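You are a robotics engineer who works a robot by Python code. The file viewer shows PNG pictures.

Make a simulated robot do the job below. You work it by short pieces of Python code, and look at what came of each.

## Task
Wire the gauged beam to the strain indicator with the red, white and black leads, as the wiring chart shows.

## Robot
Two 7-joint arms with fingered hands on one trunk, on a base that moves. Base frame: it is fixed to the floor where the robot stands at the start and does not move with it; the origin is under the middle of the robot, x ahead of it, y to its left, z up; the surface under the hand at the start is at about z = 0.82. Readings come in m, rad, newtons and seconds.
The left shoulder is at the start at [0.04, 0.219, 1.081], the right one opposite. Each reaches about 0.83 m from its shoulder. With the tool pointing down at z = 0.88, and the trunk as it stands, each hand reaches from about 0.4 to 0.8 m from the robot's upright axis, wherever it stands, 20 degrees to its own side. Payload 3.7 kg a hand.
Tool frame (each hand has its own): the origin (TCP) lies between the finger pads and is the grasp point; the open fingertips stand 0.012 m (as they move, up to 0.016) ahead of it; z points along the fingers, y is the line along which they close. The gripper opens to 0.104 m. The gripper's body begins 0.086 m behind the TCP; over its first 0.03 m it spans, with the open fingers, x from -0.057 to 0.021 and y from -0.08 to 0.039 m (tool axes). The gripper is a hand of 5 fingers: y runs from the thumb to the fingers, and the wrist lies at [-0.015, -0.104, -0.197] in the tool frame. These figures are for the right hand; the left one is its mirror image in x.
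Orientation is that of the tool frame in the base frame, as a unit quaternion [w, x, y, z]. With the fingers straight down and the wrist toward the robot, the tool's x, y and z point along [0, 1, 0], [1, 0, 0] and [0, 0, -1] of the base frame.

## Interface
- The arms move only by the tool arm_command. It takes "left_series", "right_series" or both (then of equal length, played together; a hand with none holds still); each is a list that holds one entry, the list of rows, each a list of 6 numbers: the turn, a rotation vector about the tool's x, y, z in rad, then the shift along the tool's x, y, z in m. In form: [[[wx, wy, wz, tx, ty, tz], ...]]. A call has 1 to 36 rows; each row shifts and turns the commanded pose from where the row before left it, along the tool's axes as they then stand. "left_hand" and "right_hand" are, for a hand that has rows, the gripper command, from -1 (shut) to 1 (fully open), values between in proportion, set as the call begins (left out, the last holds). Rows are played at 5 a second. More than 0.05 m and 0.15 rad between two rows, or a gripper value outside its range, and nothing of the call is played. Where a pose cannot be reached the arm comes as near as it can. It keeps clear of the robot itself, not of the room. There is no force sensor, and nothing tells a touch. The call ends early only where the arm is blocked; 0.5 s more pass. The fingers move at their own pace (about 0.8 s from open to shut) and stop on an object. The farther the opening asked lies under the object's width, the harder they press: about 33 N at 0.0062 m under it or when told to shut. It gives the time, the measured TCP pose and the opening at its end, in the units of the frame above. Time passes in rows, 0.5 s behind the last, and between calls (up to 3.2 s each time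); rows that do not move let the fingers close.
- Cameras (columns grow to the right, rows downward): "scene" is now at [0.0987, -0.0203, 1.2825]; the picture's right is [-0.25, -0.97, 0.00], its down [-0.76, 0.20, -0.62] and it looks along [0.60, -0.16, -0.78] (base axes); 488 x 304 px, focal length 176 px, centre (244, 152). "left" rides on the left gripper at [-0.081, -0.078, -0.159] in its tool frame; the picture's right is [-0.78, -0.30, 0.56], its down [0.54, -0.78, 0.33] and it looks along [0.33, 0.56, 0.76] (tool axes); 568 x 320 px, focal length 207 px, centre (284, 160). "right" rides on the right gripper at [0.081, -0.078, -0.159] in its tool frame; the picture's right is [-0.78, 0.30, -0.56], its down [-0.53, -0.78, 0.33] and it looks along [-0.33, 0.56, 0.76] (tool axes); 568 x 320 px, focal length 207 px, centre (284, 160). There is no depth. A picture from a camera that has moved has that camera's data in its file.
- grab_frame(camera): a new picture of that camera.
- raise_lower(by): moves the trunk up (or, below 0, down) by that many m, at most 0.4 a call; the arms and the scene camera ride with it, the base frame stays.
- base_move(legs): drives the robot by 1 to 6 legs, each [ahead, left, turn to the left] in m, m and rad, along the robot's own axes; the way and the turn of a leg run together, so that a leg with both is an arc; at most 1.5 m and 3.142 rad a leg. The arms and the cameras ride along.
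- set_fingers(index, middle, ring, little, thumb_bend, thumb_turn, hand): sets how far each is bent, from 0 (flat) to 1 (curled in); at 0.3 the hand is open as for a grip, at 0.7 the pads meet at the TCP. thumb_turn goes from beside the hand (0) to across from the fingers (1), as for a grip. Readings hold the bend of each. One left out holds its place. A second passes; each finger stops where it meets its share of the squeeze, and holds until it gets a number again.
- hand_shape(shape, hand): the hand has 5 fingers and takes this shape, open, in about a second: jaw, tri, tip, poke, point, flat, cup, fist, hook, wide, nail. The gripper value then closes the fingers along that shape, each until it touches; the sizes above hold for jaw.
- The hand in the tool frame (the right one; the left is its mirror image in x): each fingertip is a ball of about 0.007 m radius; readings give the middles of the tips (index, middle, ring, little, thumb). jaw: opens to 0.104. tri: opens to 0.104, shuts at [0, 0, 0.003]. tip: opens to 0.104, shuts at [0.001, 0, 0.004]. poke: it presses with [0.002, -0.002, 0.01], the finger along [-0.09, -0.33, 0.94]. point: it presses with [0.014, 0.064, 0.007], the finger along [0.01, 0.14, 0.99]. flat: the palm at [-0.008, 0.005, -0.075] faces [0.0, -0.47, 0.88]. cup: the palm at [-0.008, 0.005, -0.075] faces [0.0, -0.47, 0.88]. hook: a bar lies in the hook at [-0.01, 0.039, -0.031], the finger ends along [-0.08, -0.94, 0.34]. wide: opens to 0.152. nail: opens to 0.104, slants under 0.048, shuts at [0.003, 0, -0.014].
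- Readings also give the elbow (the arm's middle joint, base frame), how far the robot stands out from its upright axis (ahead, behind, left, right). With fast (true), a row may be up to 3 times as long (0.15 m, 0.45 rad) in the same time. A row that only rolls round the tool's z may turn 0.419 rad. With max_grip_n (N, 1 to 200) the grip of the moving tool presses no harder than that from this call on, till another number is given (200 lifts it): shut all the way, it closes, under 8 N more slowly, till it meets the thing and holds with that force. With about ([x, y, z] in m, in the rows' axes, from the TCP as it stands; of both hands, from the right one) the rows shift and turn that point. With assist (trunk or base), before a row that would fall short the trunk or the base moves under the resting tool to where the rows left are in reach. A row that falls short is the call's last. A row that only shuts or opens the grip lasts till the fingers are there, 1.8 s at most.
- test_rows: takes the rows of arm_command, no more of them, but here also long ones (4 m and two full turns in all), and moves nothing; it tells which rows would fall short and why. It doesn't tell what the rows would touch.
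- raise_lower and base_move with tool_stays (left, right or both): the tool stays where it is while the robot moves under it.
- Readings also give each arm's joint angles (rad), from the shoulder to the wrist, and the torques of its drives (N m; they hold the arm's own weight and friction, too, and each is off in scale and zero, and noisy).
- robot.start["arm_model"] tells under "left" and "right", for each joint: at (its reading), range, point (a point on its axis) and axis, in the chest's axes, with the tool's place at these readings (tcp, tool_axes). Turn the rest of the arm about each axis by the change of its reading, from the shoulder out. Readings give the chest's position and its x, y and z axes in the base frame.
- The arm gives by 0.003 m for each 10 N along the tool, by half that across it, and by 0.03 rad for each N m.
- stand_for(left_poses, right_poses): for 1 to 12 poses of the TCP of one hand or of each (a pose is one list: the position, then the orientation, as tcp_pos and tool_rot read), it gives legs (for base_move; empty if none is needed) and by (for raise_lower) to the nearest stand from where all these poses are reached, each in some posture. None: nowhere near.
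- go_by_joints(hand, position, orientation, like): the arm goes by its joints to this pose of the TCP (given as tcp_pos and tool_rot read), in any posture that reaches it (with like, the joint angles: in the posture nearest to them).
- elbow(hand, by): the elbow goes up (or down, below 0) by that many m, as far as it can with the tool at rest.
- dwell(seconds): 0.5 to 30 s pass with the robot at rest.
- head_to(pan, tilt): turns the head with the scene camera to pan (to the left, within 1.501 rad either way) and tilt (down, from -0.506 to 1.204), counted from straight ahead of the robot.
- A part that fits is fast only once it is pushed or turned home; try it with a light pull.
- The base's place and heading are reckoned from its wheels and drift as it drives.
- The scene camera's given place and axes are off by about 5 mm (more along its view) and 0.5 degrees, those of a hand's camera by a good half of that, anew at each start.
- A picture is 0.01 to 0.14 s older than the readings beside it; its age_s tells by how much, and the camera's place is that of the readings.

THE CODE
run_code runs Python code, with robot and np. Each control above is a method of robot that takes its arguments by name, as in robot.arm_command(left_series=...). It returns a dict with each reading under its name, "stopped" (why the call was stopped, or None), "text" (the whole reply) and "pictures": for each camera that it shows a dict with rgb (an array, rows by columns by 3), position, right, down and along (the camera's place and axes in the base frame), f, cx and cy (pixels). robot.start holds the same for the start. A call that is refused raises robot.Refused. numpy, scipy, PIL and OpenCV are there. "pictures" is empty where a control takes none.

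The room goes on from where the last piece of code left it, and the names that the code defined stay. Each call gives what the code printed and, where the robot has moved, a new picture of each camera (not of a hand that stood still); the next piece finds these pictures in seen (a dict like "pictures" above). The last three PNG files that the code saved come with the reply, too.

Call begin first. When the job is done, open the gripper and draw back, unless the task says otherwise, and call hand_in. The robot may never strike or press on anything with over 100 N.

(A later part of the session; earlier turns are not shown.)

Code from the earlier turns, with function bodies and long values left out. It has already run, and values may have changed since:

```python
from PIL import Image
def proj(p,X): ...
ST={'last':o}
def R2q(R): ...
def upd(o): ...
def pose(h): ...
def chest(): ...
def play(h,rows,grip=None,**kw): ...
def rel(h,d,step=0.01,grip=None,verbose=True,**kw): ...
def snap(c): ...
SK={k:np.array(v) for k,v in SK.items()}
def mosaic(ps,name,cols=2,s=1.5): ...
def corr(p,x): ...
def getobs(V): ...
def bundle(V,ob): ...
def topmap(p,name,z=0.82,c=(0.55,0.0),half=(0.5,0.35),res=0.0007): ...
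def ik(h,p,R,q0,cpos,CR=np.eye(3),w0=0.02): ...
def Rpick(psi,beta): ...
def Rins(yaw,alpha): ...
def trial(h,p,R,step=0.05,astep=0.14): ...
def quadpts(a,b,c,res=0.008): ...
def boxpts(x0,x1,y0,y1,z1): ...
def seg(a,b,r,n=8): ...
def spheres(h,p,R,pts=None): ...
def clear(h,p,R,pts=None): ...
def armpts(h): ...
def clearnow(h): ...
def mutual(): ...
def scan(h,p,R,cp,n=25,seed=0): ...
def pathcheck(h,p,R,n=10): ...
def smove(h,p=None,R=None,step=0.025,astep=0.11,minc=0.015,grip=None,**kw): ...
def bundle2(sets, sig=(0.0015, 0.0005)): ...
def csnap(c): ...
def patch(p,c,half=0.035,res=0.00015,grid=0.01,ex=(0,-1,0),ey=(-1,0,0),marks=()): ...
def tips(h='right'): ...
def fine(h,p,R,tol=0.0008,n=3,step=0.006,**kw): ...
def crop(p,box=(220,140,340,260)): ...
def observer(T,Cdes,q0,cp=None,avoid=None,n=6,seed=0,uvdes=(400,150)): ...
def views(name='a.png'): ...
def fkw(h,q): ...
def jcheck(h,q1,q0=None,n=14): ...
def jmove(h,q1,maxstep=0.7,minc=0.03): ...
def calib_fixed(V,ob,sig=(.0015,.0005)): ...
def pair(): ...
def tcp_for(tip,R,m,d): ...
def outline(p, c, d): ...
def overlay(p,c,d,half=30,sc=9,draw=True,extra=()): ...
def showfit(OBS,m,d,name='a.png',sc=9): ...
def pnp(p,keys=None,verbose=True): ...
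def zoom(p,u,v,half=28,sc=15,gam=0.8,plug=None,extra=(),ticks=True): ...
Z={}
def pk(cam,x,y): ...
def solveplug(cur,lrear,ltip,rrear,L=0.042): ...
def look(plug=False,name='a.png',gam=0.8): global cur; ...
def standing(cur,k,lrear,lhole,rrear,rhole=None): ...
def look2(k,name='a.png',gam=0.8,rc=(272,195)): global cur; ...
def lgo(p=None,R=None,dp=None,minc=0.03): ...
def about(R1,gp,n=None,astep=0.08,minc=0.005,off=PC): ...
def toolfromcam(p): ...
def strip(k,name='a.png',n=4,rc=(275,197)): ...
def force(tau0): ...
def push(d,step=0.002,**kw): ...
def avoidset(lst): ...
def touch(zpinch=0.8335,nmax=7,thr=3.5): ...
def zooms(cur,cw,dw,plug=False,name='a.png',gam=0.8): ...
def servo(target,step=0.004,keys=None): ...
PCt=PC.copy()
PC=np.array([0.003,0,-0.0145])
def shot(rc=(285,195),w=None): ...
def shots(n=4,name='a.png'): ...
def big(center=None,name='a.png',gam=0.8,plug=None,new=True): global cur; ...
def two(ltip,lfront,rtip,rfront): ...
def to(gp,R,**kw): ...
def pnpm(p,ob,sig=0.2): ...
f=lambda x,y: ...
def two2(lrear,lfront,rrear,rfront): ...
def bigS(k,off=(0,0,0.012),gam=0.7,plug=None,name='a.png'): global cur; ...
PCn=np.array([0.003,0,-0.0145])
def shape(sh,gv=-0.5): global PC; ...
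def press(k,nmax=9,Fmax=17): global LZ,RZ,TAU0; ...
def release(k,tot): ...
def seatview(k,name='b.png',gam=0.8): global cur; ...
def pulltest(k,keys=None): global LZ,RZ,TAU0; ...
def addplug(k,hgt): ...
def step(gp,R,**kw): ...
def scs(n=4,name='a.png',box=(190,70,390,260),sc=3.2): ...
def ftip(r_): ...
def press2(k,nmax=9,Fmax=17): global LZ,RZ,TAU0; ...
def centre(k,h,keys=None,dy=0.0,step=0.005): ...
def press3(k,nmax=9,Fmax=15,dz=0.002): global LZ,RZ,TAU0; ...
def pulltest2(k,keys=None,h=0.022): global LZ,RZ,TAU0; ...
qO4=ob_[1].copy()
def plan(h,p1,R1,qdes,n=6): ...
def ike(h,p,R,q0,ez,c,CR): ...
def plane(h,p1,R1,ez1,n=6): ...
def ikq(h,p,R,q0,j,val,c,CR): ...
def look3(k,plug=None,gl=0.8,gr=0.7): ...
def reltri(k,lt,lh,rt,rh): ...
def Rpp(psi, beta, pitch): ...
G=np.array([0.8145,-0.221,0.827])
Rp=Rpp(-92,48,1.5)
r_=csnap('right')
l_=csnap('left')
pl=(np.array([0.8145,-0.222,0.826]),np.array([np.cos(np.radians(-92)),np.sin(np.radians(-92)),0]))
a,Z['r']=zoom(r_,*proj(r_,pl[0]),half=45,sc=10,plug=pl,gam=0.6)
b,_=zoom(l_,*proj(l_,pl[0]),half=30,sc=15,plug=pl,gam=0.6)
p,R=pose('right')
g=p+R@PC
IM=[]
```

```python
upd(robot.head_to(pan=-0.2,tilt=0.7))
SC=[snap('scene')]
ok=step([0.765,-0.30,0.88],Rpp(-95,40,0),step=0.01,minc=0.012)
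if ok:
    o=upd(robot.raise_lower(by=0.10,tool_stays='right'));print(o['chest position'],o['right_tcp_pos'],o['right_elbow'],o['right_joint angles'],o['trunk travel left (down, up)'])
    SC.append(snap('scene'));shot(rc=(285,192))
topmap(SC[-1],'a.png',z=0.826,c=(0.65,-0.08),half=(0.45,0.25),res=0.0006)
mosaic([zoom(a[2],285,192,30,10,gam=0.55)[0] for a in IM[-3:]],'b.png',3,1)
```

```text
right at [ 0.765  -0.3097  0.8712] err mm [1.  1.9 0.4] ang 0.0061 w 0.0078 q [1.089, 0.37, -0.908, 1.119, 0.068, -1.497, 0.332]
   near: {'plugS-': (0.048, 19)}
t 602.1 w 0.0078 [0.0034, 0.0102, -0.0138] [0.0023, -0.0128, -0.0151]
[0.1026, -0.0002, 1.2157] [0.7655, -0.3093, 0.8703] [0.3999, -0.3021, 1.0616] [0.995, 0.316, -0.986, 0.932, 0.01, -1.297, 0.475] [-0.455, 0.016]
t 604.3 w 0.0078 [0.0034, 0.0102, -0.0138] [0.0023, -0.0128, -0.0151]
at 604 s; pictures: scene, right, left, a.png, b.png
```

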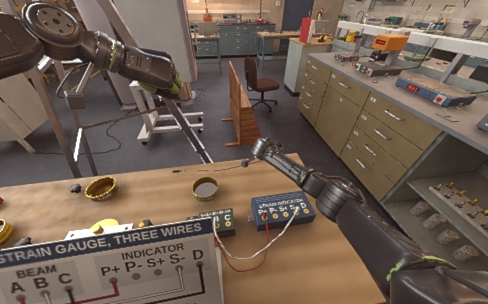

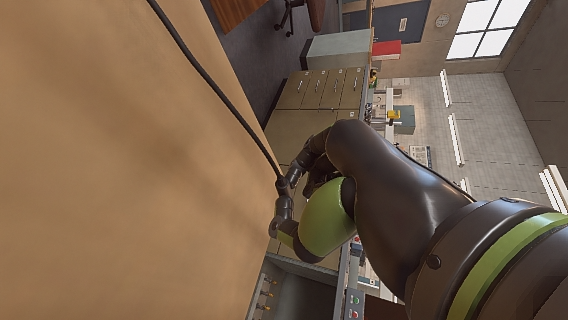

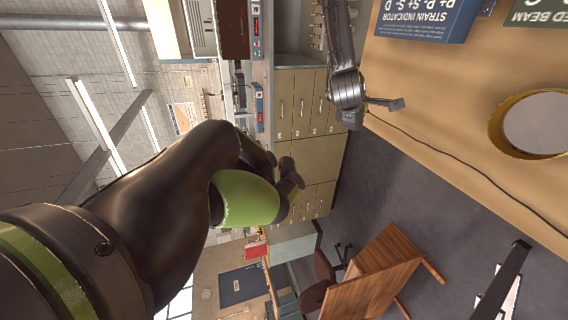

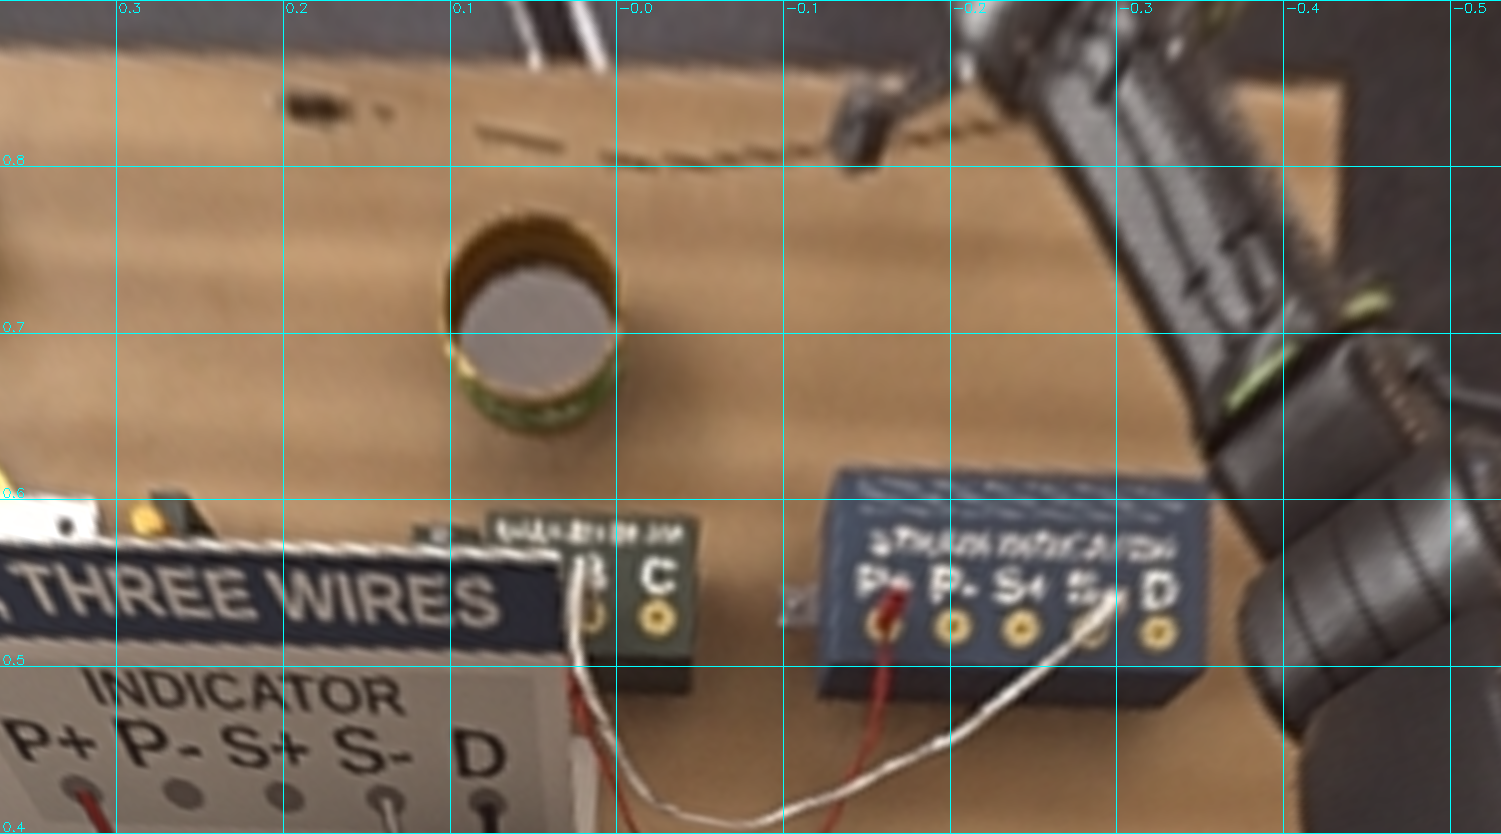

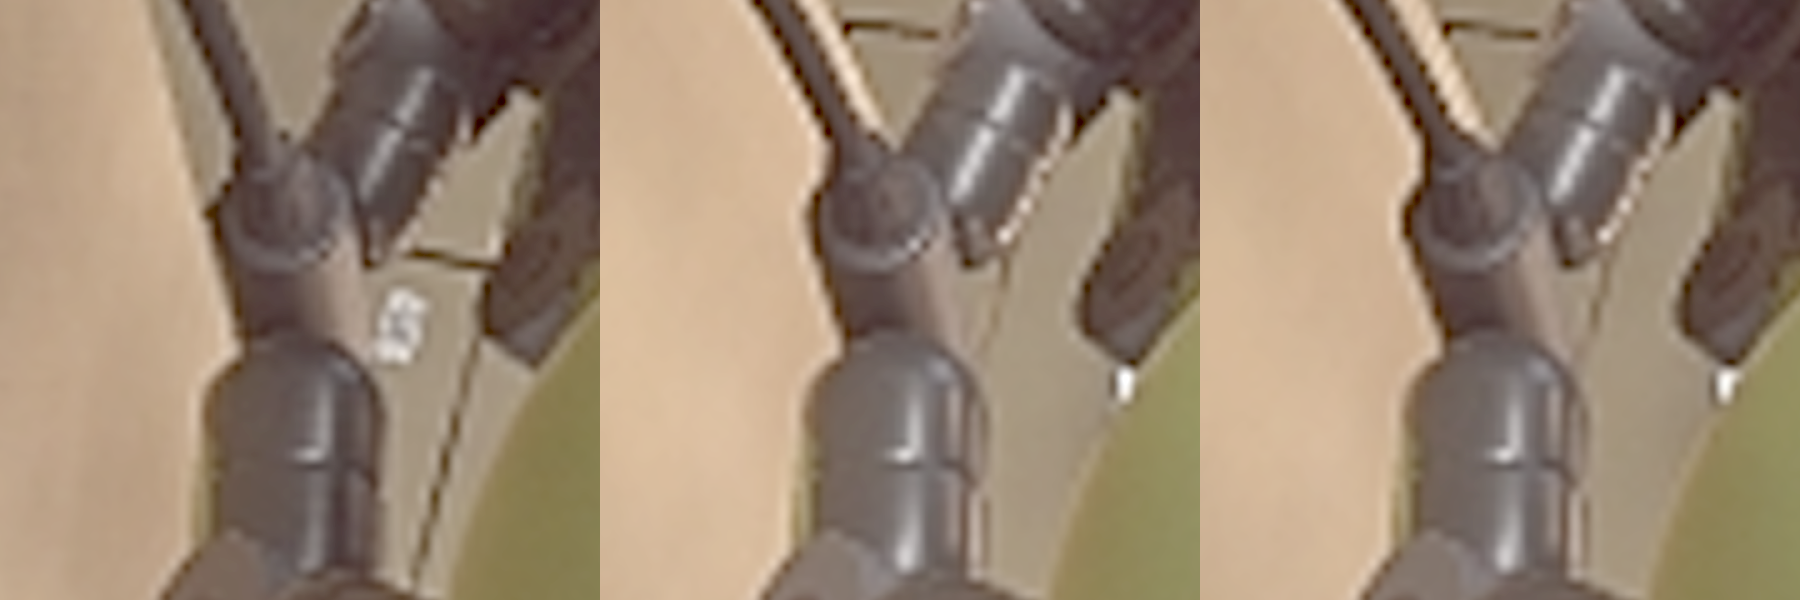

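```python
ok=step([0.69,-0.41,0.885],Rpp(-100,25,0),step=0.012,minc=0.012)
topmap(SC[-1],'b.png',z=0.826,c=(0.65,-0.08),half=(0.45,0.25),res=0.0008)
if ok: ok=step([0.62,-0.49,0.89],Rpp(-105,10,0),step=0.012,minc=0.012)
topmap(SC[-1],'a.png',z=0.826,c=(0.65,-0.08),half=(0.45,0.25),res=0.0006)
mosaic([zoom(a[2],285,192,30,10,gam=0.55)[0] for a in IM[-3:]],'c.png',3,1)
```

```text
right at [ 0.6892 -0.4177  0.8752] err mm [0.7 1.  2.1] ang 0.0078 w 0.0061 q [0.759, 0.737, -0.738, 1.382, 0.298, -1.283, 0.475]
t 607.2 w 0.0061 [0.0041, 0.0084, -0.0131] [0.0012, -0.0138, -0.0143]
right at [ 0.6191 -0.497   0.8761] err mm [ 0.5 -1.7 -0.1] ang 0.0058 w 0.007 q [0.503, 1.065, -0.538, 1.524, 0.661, -1.08, 0.529]
t 610.0 w 0.007 [0.0039, 0.0094, -0.0135] [0.0021, -0.0126, -0.0157]
at 610 s; pictures: scene, right, b.png, a.png, c.png
```

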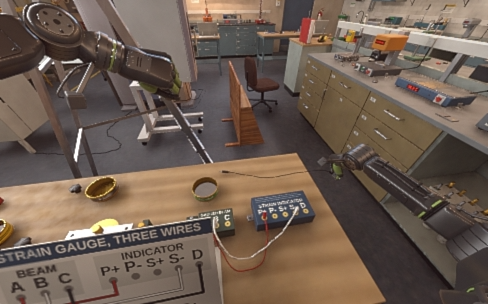

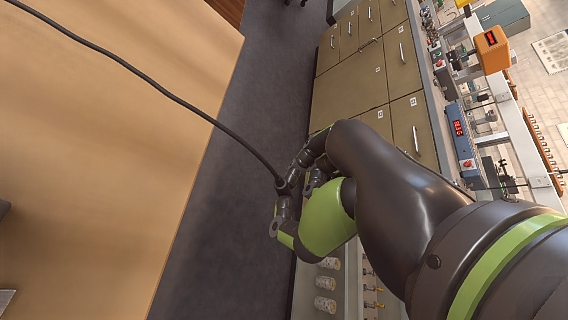

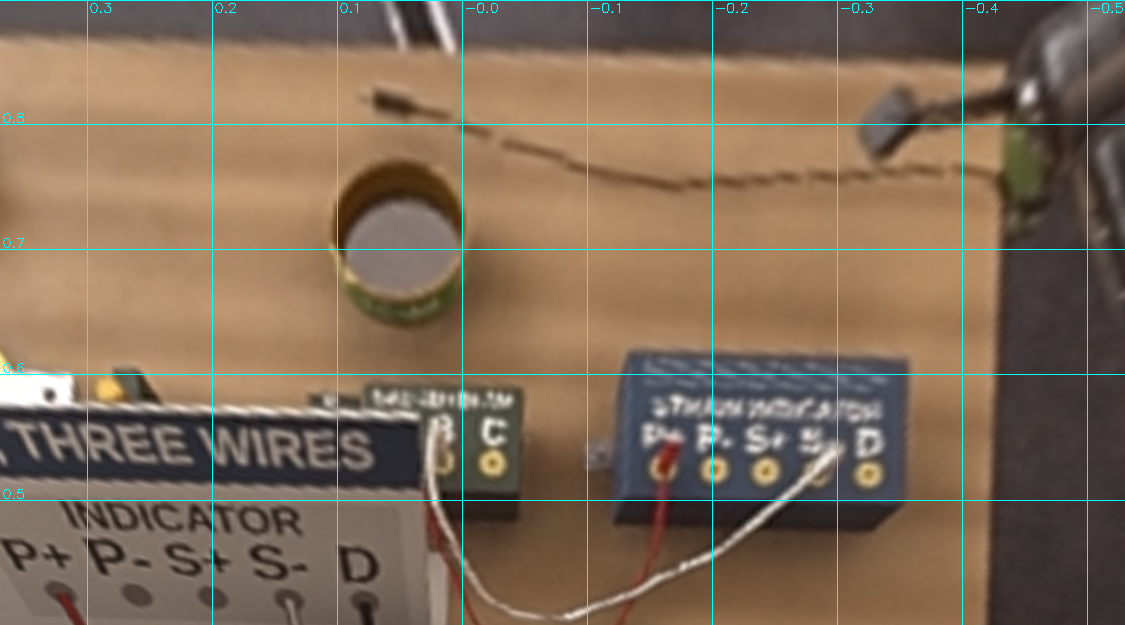

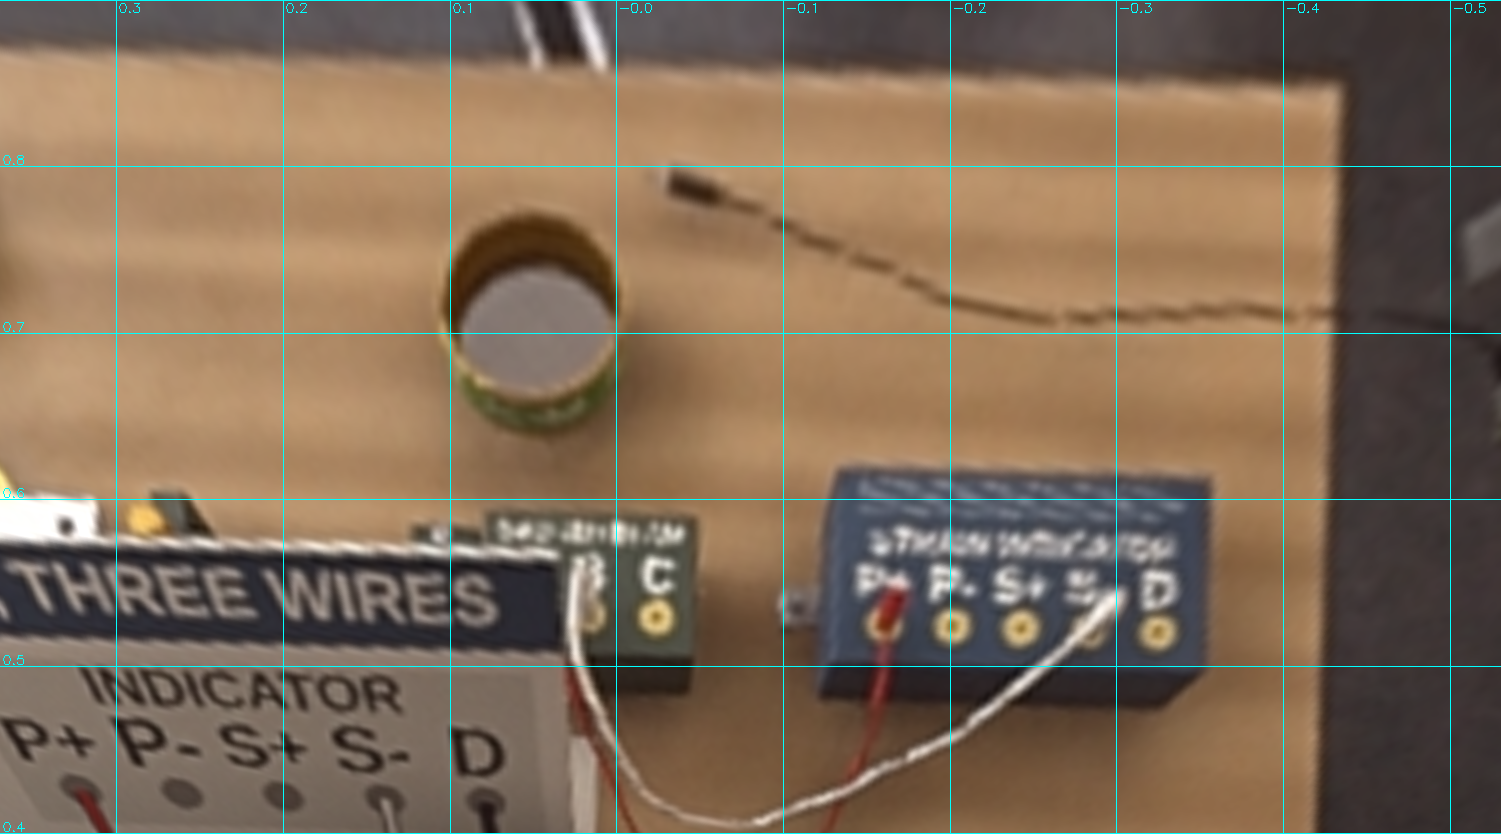

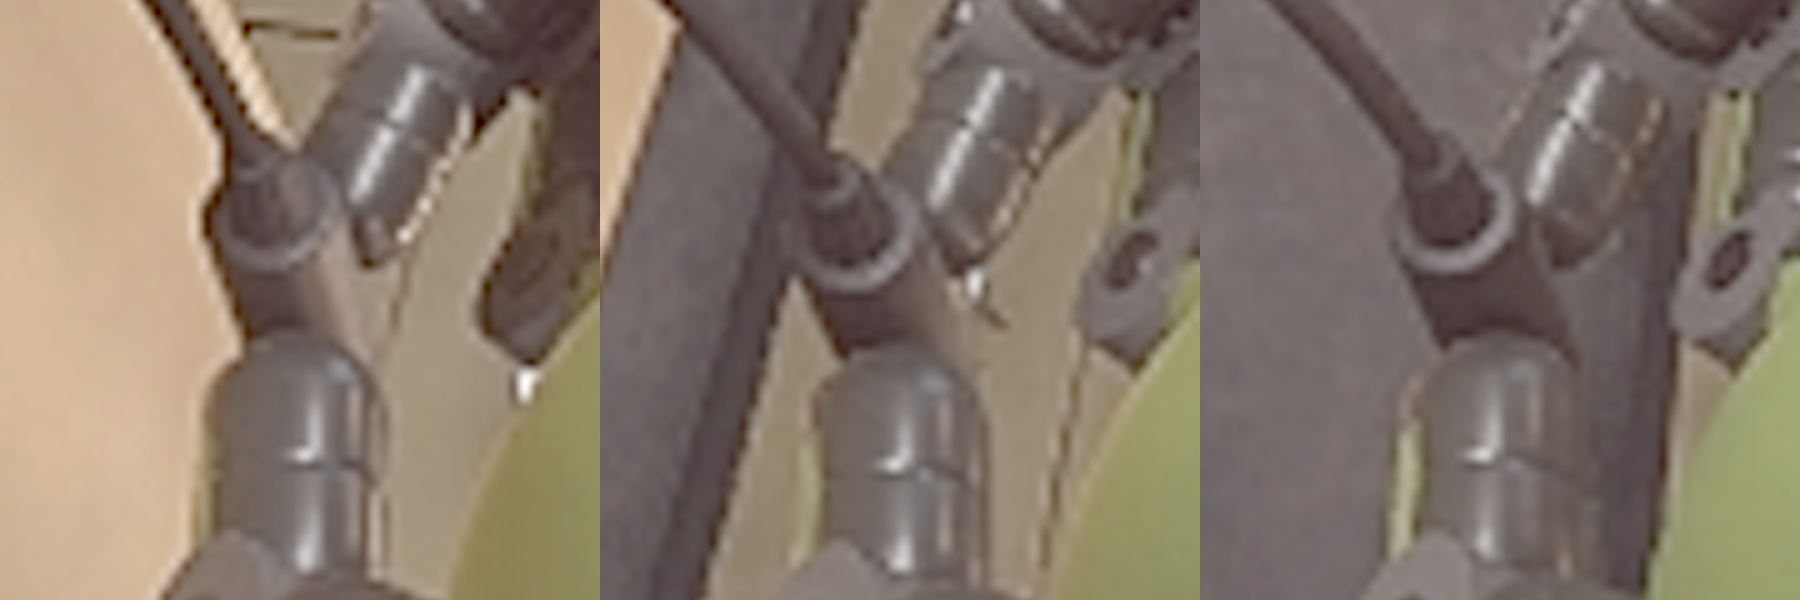

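```python
ok=step([0.54,-0.50,0.90],Rpp(-110,25,0),step=0.012,minc=0.012)
topmap(SC[-1],'b.png',z=0.826,c=(0.65,-0.08),half=(0.45,0.25),res=0.0008)
if ok: ok=step([0.515,-0.44,1.0],Rpp(-105,5,0),step=0.012,minc=0.012)
topmap(SC[-1],'a.png',z=0.826,c=(0.65,-0.08),half=(0.45,0.25),res=0.0008)
mosaic([zoom(a[2],285,192,30,10,gam=0.55)[0] for a in IM[-3:]],'c.png',3,1)
```

```text
right at [ 0.5328 -0.5061  0.8849] err mm [-4.2  2.2 -3.2] ang 0.0059 w 0.007 q [0.305, 1.234, -0.552, 1.864, 0.433, -1.307, 0.812]
t 611.7 w 0.007 [0.0039, 0.0094, -0.0135] [0.0021, -0.0126, -0.0157]
right at [ 0.5154 -0.4448  0.9866] err mm [ 1.5 -0.7  0.8] ang 0.0036 w 0.007 q [0.237, 1.648, -0.4, 2.098, 0.974, -1.023, 0.948]
t 614.3 w 0.007 [0.0039, 0.0094, -0.0135] [0.0021, -0.0126, -0.0157]
at 614 s; pictures: scene, right, b.png, a.png, c.png
```

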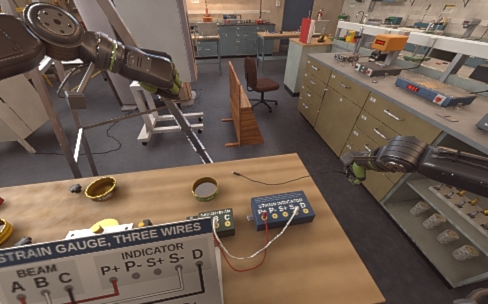

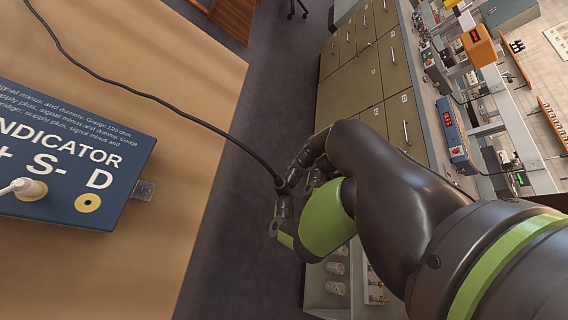

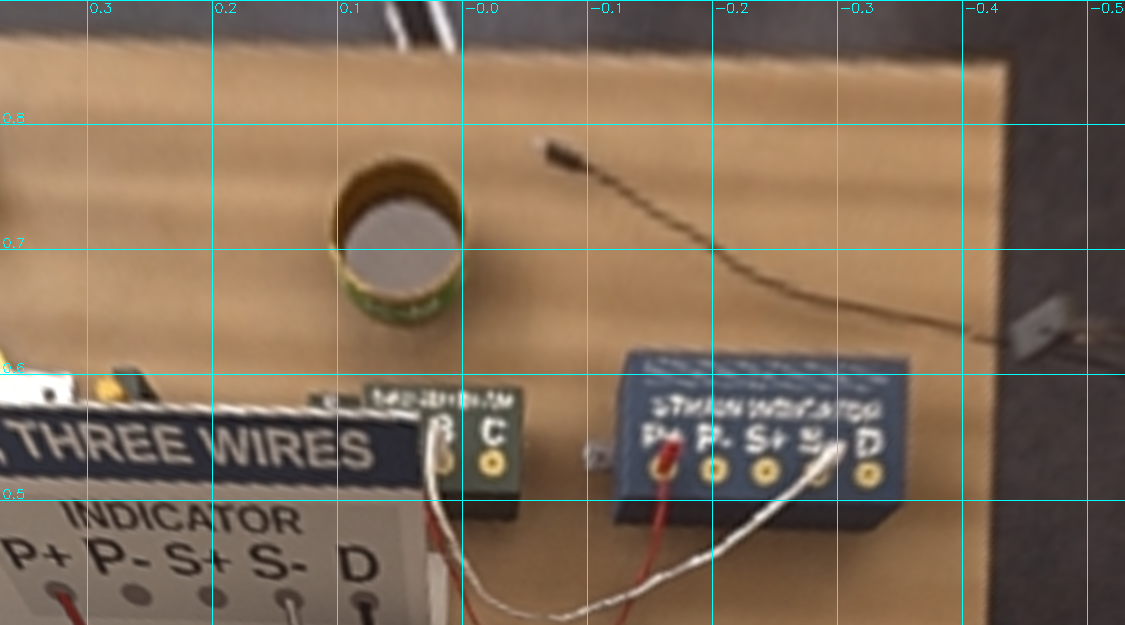

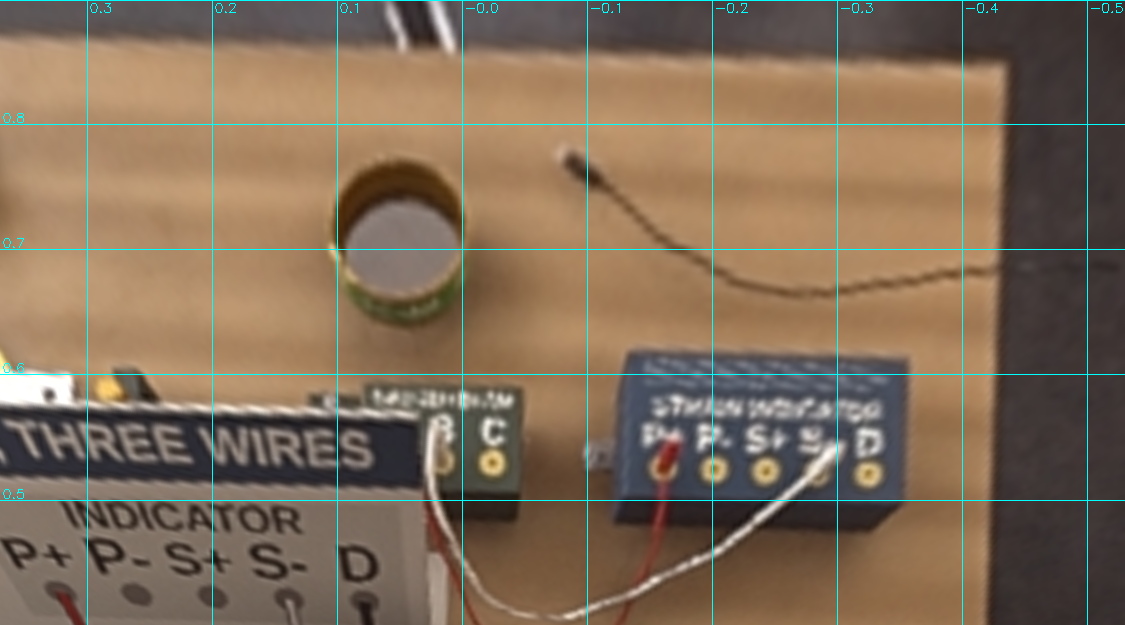

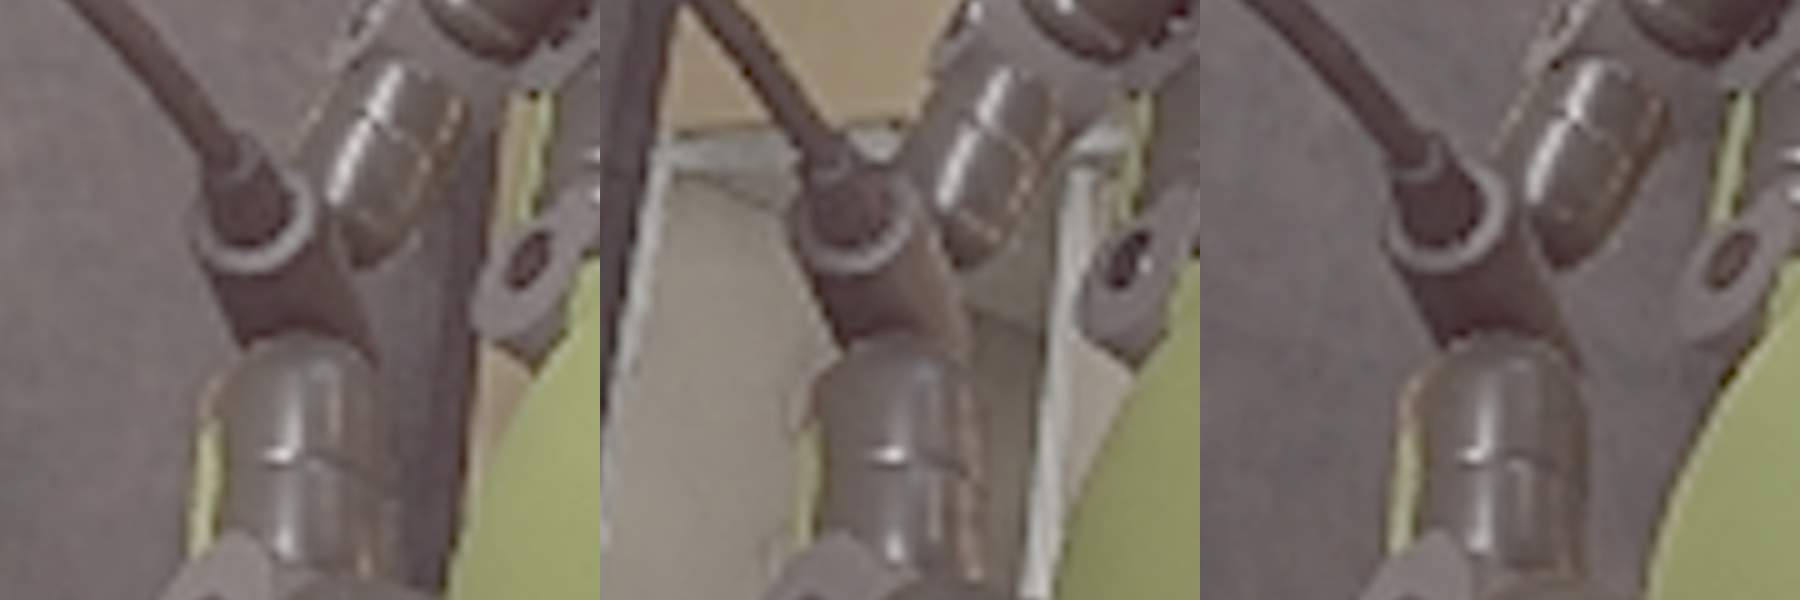

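```python
for gp,R in (([0.50,-0.37,1.03],Rpick(-95,-20)),([0.493,-0.31,0.99],Rins(0,45)),(SK['D']+[0,0,0.02],Rins(0,52)),(SK['D']+[0,0,0.02],Rins(-20,58))):
    w,q=pathcheck('right',np.array(gp)-R@PC,R);print(gp,np.round(q,2),{k:v for k,v in w.items() if v[0]<0.06});trial('right',np.array(gp)-R@PC,R)
ok=step([0.50,-0.37,1.03],Rpick(-95,-20),step=0.012,astep=0.07)
if ok: ok=step([0.493,-0.315,0.985],Rins(0,45),step=0.012,astep=0.07)
topmap(SC[-1],'a.png',z=0.826,c=(0.65,-0.08),half=(0.45,0.25),res=0.0008)
mosaic([zoom(a[2],285,192,30,10,gam=0.55)[0] for a in IM[-3:]],'c.png',3,1)
```

```text
[0.5, -0.37, 1.03] [ 0.38  1.85 -0.65  2.12  1.59 -0.51  0.65] {}
every row is in reach
right fingertips at the last pose, as now bent (base frame): [[0.51, -0.371, 1.03], [0.495, -0.394, 1.063], [0.49, -0.413, 1.065], [0.488, -0.425, 1.066], [0.487, -0.371, 1.03]]
[0.493, -0.31, 0.99] [ 0.58  1.68 -1.04  2.03  2.47 -0.34 -0.17] {}
every row is in reach
right fingertips at the last pose, as now bent (base frame): [[0.503, -0.31, 0.99], [0.49, -0.347, 1.01], [0.487, -0.364, 1.003], [0.486, -0.376, 0.999], [0.48, -0.312, 0.989]]
[ 0.4927 -0.3062  0.8903] [-0.    1.41 -0.64  1.79  2.84 -0.38 -0.71] {'ind': (0.003, 7), 'plugS-': (0.048, 7), 'table': (0.042, 6)}
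every row is in reach
right fingertips at the last pose, as now bent (base frame): [[0.504, -0.307, 0.89], [0.491, -0.346, 0.906], [0.488, -0.362, 0.897], [0.487, -0.374, 0.891], [0.481, -0.309, 0.889]]
[ 0.4927 -0.3062  0.8903] [ 1.8   1.59 -2.55  2.1  -0.57 -0.17  2.98] {'ind': (0.001, 7), 'plugS-': (0.048, 8), 'table': (0.037, 6)}
right hand would fall short: row 7, 8 (row 7: the arm can't take that pose from this posture; short by 0.019 m and 0.105 rad; another posture of the arm reaches the last pose; with assist the robot looks for a place from which the rows are in reach)
right fingertips at the last pose, as now bent (base frame): [[0.503, -0.31, 0.89], [0.477, -0.344, 0.901], [0.469, -0.358, 0.891], [0.465, -0.367, 0.884], [0.481, -0.304, 0.889]]
right at [ 0.5011 -0.3701  1.0161] err mm [ 0.9 -2.2  0.8] ang 0.0081 w 0.007 q [0.354, 1.857, -0.63, 2.117, 1.593, -0.485, 0.649]
t 616.2 w 0.007 [0.0024, 0.0105, -0.0142] [0.0021, -0.0126, -0.0157]
right at [ 0.4913 -0.304   0.9725] err mm [-1.7  2.9 -0.1] ang 0.0054 w 0.007 q [0.595, 1.674, -1.07, 2.021, 2.477, -0.33, -0.194]
t 618.4 w 0.007 [0.0042, 0.0102, -0.0138] [0.0021, -0.0126, -0.0157]
at 618 s; pictures: scene, right, a.png, c.png
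```

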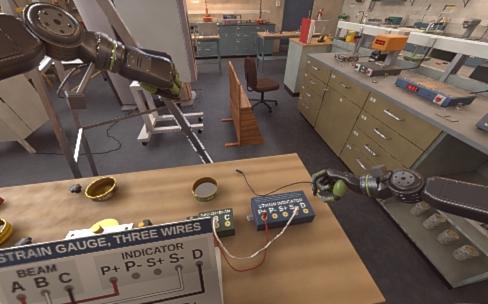

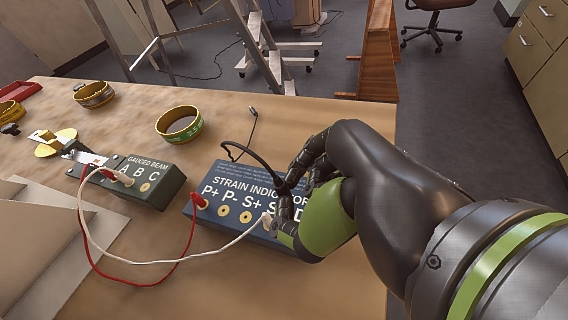

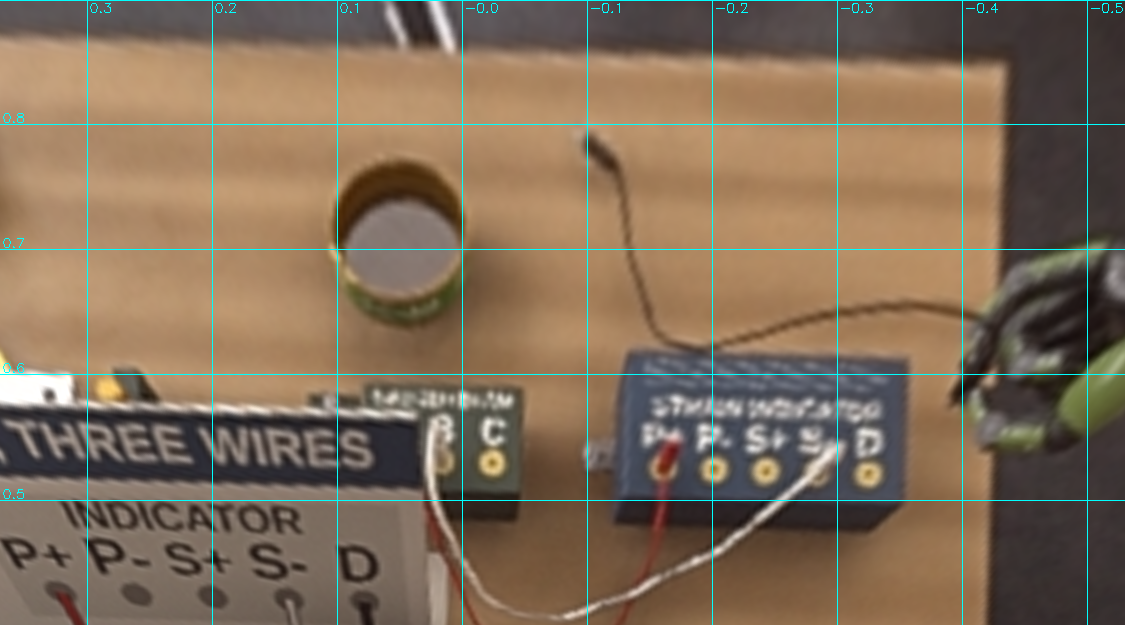

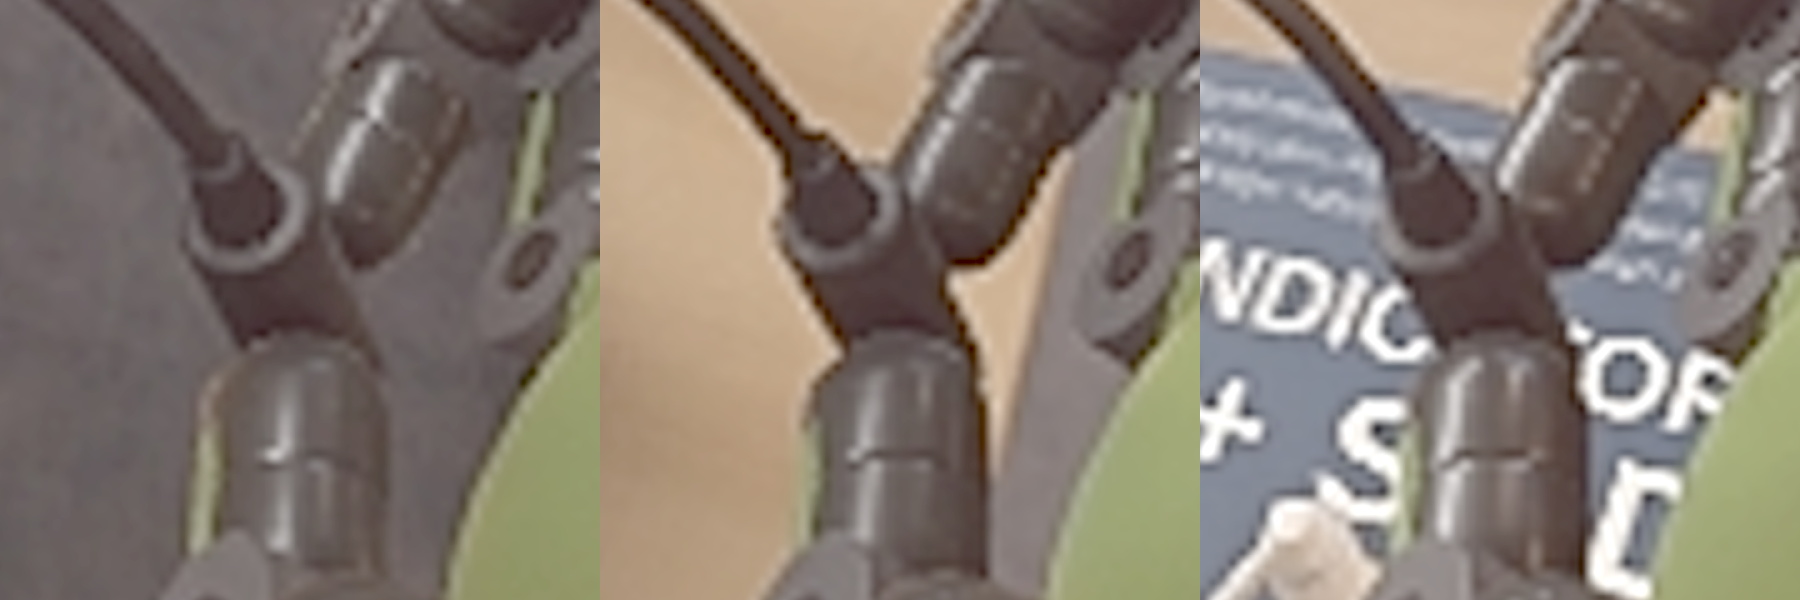

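```python
c,CR=chest();p,R=pose('right');q0=np.array(ST['last']['right_joint angles'])
for ez in (1.1,1.03):
    q,e,mg=ike('right',p,R,np.array([-0.4,1.0,0.3,2.0,1.6,-0.9,0.5]),ez,c,CR);print(np.round(q,2),round(e,4),round(mg,2),np.round(fkw('right',q)[2][3],3))
    print([np.round((fkw('right',q0+(q-q0)*t)[0]-fkw('right',q0)[0])*1000) for t in (0.25,0.5,0.75)],{k:v[0] for k,v in jcheck('right',q).items() if v[0]<0.1})
    for R2 in (Rins(0,48),Rins(15,48)):
        q2,e,pts,mg=ik('right',SK['D']+[0,0,0.02]-R2@PC,R2,q,c,CR);print('   ins',np.round(q2,2),round(mg,2),{k:v for k,v in clear('right',SK['D']+[0,0,0.02]-R2@PC,R2,pts).items() if v[0]<0.06})
qlow=q
cab=np.array([[0.495,-0.295,0.94],[0.51,-0.26,0.95],[0.53,-0.22,0.94],[0.56,-0.19,0.91],[0.60,-0.15,0.86],[0.66,-0.13,0.83],[0.76,-0.12,0.83]])
av=avoidset([(SK['D']+[0,0,h]-R@PCn,R) for R in (Rins(0,48),Rins(15,48)) for h in (0.022,0.11)]+[(SK['D']+[0,0,0.04]-Rins(y,0)@PCt,Rins(y,0)) for y in (-20,10)])
av=(np.vstack([av[0],cab]),np.r_[av[1],np.zeros(len(cab))])
ob_=observer(SK['D']+[0,0,0.01],np.array([0.59,-0.13,1.0]),qO4,avoid=av,n=4)
```

```text
[-0.48  1.15  0.38  2.02  1.75 -0.79  0.31] 0.0 0.49 [ 0.099 -0.512  1.098]
[array([ 3., 50.,  7.]), array([ 3., 70., 12.]), array([ 5., 55., 11.])] {'ind': 0.095, 'plugS-': 0.072}
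   ins [-0.33  0.94  0.13  1.83  1.74 -0.78  0.05] 0.68 {'ind': (0.005, 7), 'plugS-': (0.047, 7), 'table': (0.046, 6)}
   ins [-0.11  0.9   0.05  1.65  1.84 -1.09 -0.2 ] 0.86 {'ind': (0.004, 7), 'plugS-': (0.044, 7), 'table': (0.046, 6)}
[-0.29  0.9   0.4   2.02  1.57 -1.07  0.34] 0.0 0.49 [ 0.104 -0.473  1.028]
[array([ 1., 71., 16.]), array([ 2., 96., 27.]), array([ 8., 72., 25.])] {'ind': 0.096, 'plugS-': 0.076}
   ins [-0.27  0.73  0.26  1.83  1.57 -1.    0.07] 0.68 {'ind': (0.005, 7), 'plugS-': (0.047, 7), 'table': (0.046, 6)}
   ins [-0.09  0.76  0.18  1.65  1.69 -1.24 -0.16] 0.76 {'ind': (0.004, 7), 'plugS-': (0.044, 7), 'table': (0.046, 6)}
cost 2.74 q [ 1.55 -0.21 -1.88  0.91  2.67 -0.53 -2.37] tcp [ 0.62  -0.286  0.999] cam [ 0.566 -0.102  1.031] uv [348.  44.] dist 0.264 elb [0.45 0.13 1.2 ] {'chart': 0.054, 'beam': 0.145, 'ind': 0.142, 'sieve': 0.18, 'stuff': 0.285, 'plugA': 0.16, 'plugP+': 0.131, 'plugB': 0.142, 'plugS-': 0.133, 'table': 0.19}
cost 2.74 q [ 1.55 -0.21 -1.88  0.91  2.67 -0.53 -2.37] tcp [ 0.62  -0.286  0.999] cam [ 0.566 -0.102  1.031] uv [348.  44.] dist 0.264 elb [0.45 0.13 1.2 ] {'chart': 0.054, 'beam': 0.145, 'ind': 0.142, 'sieve': 0.18, 'stuff': 0.285, 'plugA': 0.16, 'plugP+': 0.131, 'plugB': 0.142, 'plugS-': 0.133, 'table': 0.19}
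at 618 s; pictures: none, as the robot has not moved
```

```python
qO5=ob_[1].copy()
ok=step([0.495,-0.36,0.99],Rins(5,35),step=0.012,astep=0.07)
c,CR=chest();p,R=pose('right');q0=np.array(ST['last']['right_joint angles'])
q,e,mg=ike('right',p,R,qlow,1.07,c,CR);print(np.round(q,2),e,mg,[np.round((fkw('right',q0+(q-q0)*t)[0]-fkw('right',q0)[0])*1000) for t in (0.25,0.5,0.75)],{k:v[0] for k,v in jcheck('right',q).items() if v[0]<0.1})
o=upd(robot.go_by_joints(hand='right',position=list(map(float,p)),orientation=R2q(R),like=list(map(float,q))))
print(o['time'],o['right_joint angles'],o['right_tcp_pos'],o['right_elbow'],o['chest position'],o['right_grip_width'])
shot(rc=(285,192));SC.append(snap('scene'))
print(jcheck('left',qO5))
topmap(SC[-1],'a.png',z=0.826,c=(0.65,-0.08),half=(0.45,0.25),res=0.0008)
mosaic([zoom(a[2],285,192,30,10,gam=0.55)[0] for a in IM[-3:]],'c.png',3,1)
```

```text
right at [ 0.4949 -0.3563  0.9763] err mm [ 0.4 -2.1 -0.1] ang 0.0064 w 0.007 q [0.606, 1.695, -0.986, 1.908, 2.328, -0.52, -0.192]
t 620.0 w 0.007 [0.0042, 0.0102, -0.0138] [0.0021, -0.0126, -0.0157]
[-0.28  1.06  0.42  1.91  1.65 -1.13  0.16] 7.479375497132507e-07 0.6072582351316289 [array([10., 53.,  8.]), array([14., 74., 14.]), array([14., 56., 13.])] {}
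623.1 [-0.279, 1.056, 0.417, 1.906, 1.648, -1.126, 0.159] [0.4949, -0.3553, 0.9764] [0.1122, -0.4992, 1.0702] [0.0992, -0.0011, 1.2174] 0.0067
t 623.1 w 0.0067 [0.0043, 0.0089, -0.014] [0.0028, -0.013, -0.0148]
{'chart': (0.054, 15, np.float64(1.0)), 'beam': (0.145, 0, np.float64(1.0)), 'ind': (0.142, 7, np.float64(1.0)), 'sieve': (0.18, 0, np.float64(1.0)), 'stuff': (0.285, 15, np.float64(1.0)), 'plugA': (0.16, 0, np.float64(0.93)), 'plugP+': (0.131, 0, np.float64(1.0)), 'plugB': (0.142, 0, np.float64(1.0)), 'plugS-': (0.133, 7, np.float64(1.0)), 'table': (0.19, 0, np.float64(1.0)), 'other': (0.089, 0, np.float64(1.0))}
at 623 s; pictures: scene, right, a.png, c.png
```

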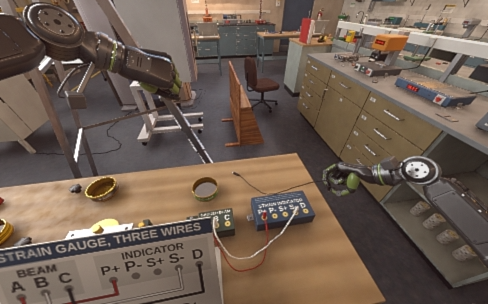

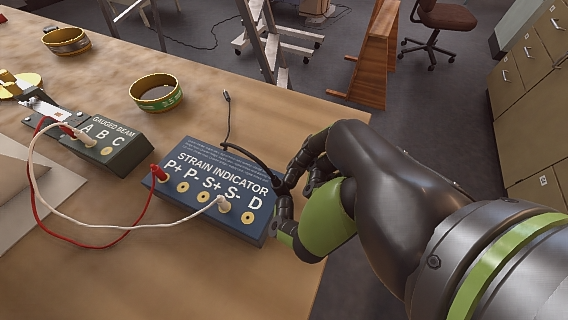

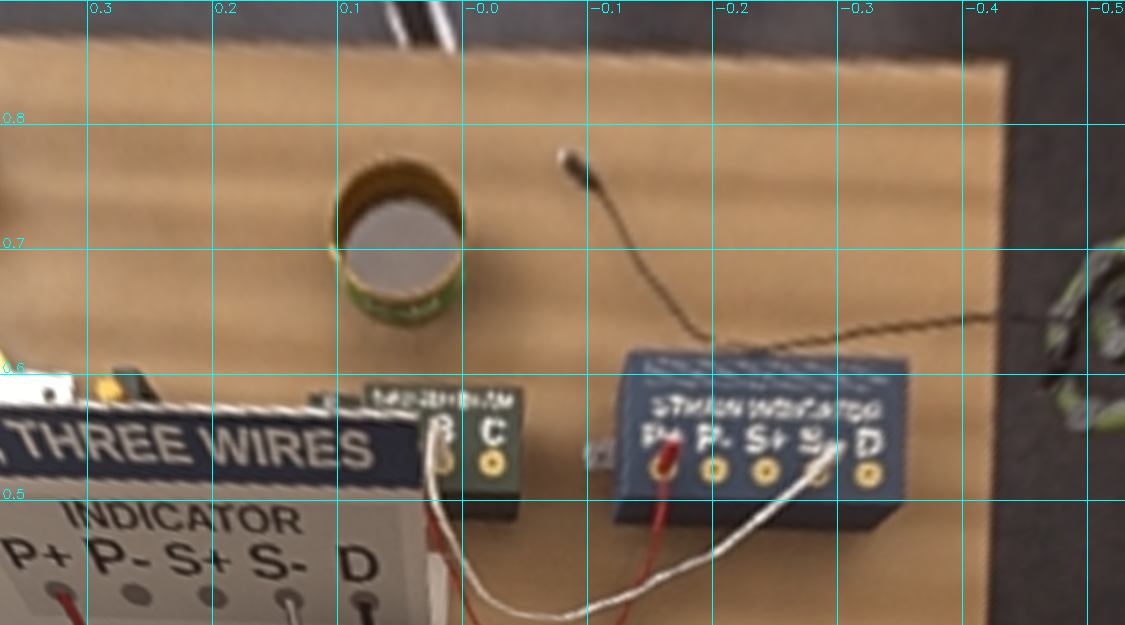

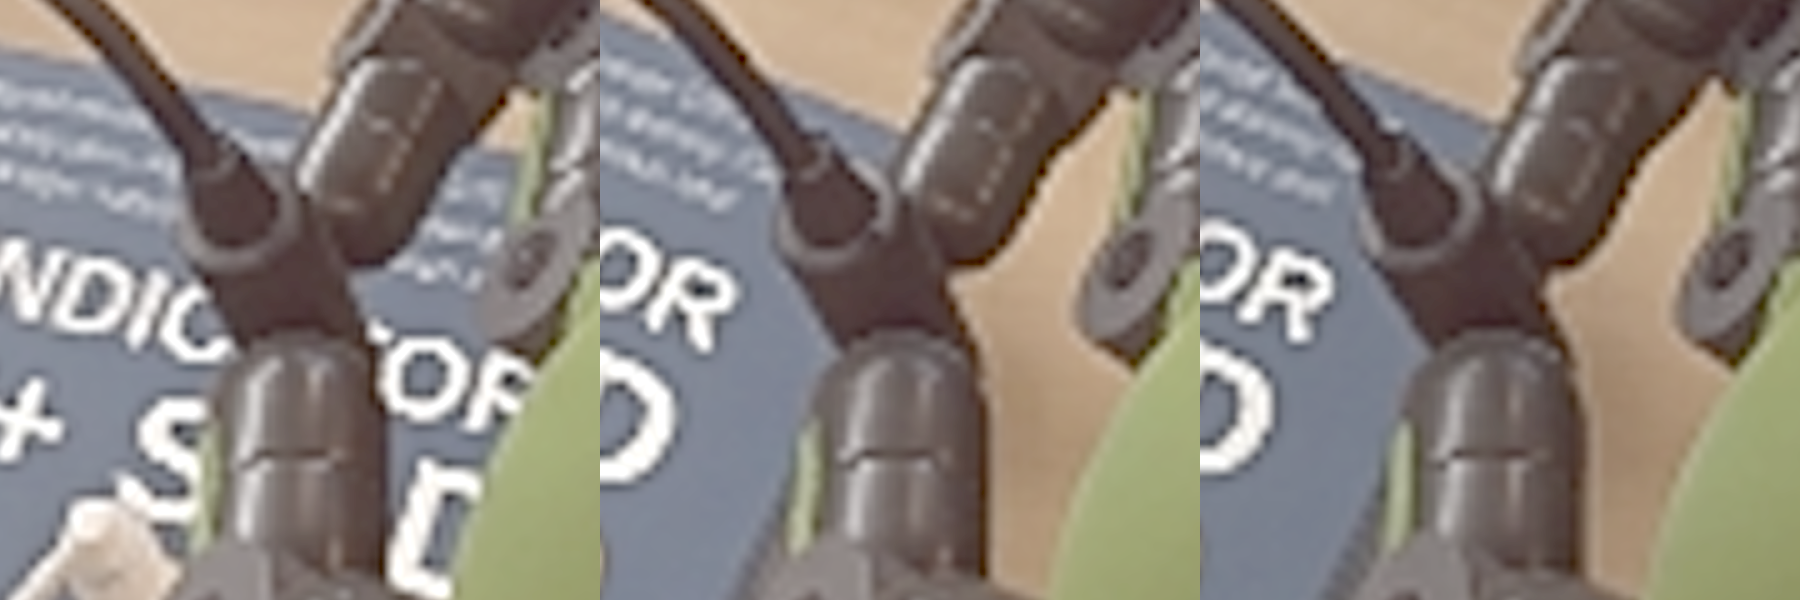

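```python
ql=np.array(ST['last']['left_joint angles'])
for qq in (ql+(qO5-ql)*0.6,qO5):
    p,R,_=fkw('left',qq)
    o=upd(robot.go_by_joints(hand='left',position=list(map(float,p)),orientation=R2q(R),like=list(map(float,qq))))
    print(o['left_joint angles'],o['left_tcp_pos'],o['left_elbow'],clearnow('left')['chart'])
if clearnow('left')['chart'][0]<0.04:
    o=upd(robot.elbow(hand='left',by=0.03));print(o['left_elbow'],clearnow('left')['chart'],o['chest position'])
ok=step(SK['D']+[0,0.0,0.05],Rins(-10,52),step=0.012,astep=0.07)
p,R=pose('right');big(center=p+R@PC+[0,0,-0.008],gam=0.6)
topmap(SC[-1],'b.png',z=0.826,c=(0.65,-0.08),half=(0.45,0.25),res=0.0008)
```

```text
[1.707, 0.138, -1.761, 1.091, 2.426, -0.677, -2.012] [0.6971, -0.1426, 1.0898] [0.4504, 0.2435, 1.2609] (0.101, 15)
[1.44, -0.182, -1.662, 0.908, 2.281, -0.606, -2.194] [0.6225, -0.2866, 1.0025] [0.443, 0.1436, 1.1799] (0.03, 16)
[0.4436, 0.1363, 1.2039] (0.051, 15) [0.0999, -0.0038, 1.2124]
right at [ 0.4931 -0.2958  0.9078] err mm [-1.3  0.9 -1.2] ang 0.005 w 0.0067 q [-0.389, 0.74, 0.335, 1.986, 1.491, -0.855, 0.328]
   near: {'ind': (0.028, 6)}
t 629.4 w 0.0067 [0.0043, 0.0089, -0.014] [0.0028, -0.013, -0.0148]
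pnp ['D'] [-0.6  0.4  0.5  0.3  0.3  0.1]
pnp ['C', 'P-', 'S+'] [ 0.3 -1.5  0.1 -0.2 -0.3 -0.3]
at 629 s; pictures: scene, right, left, a.png, b.png
```

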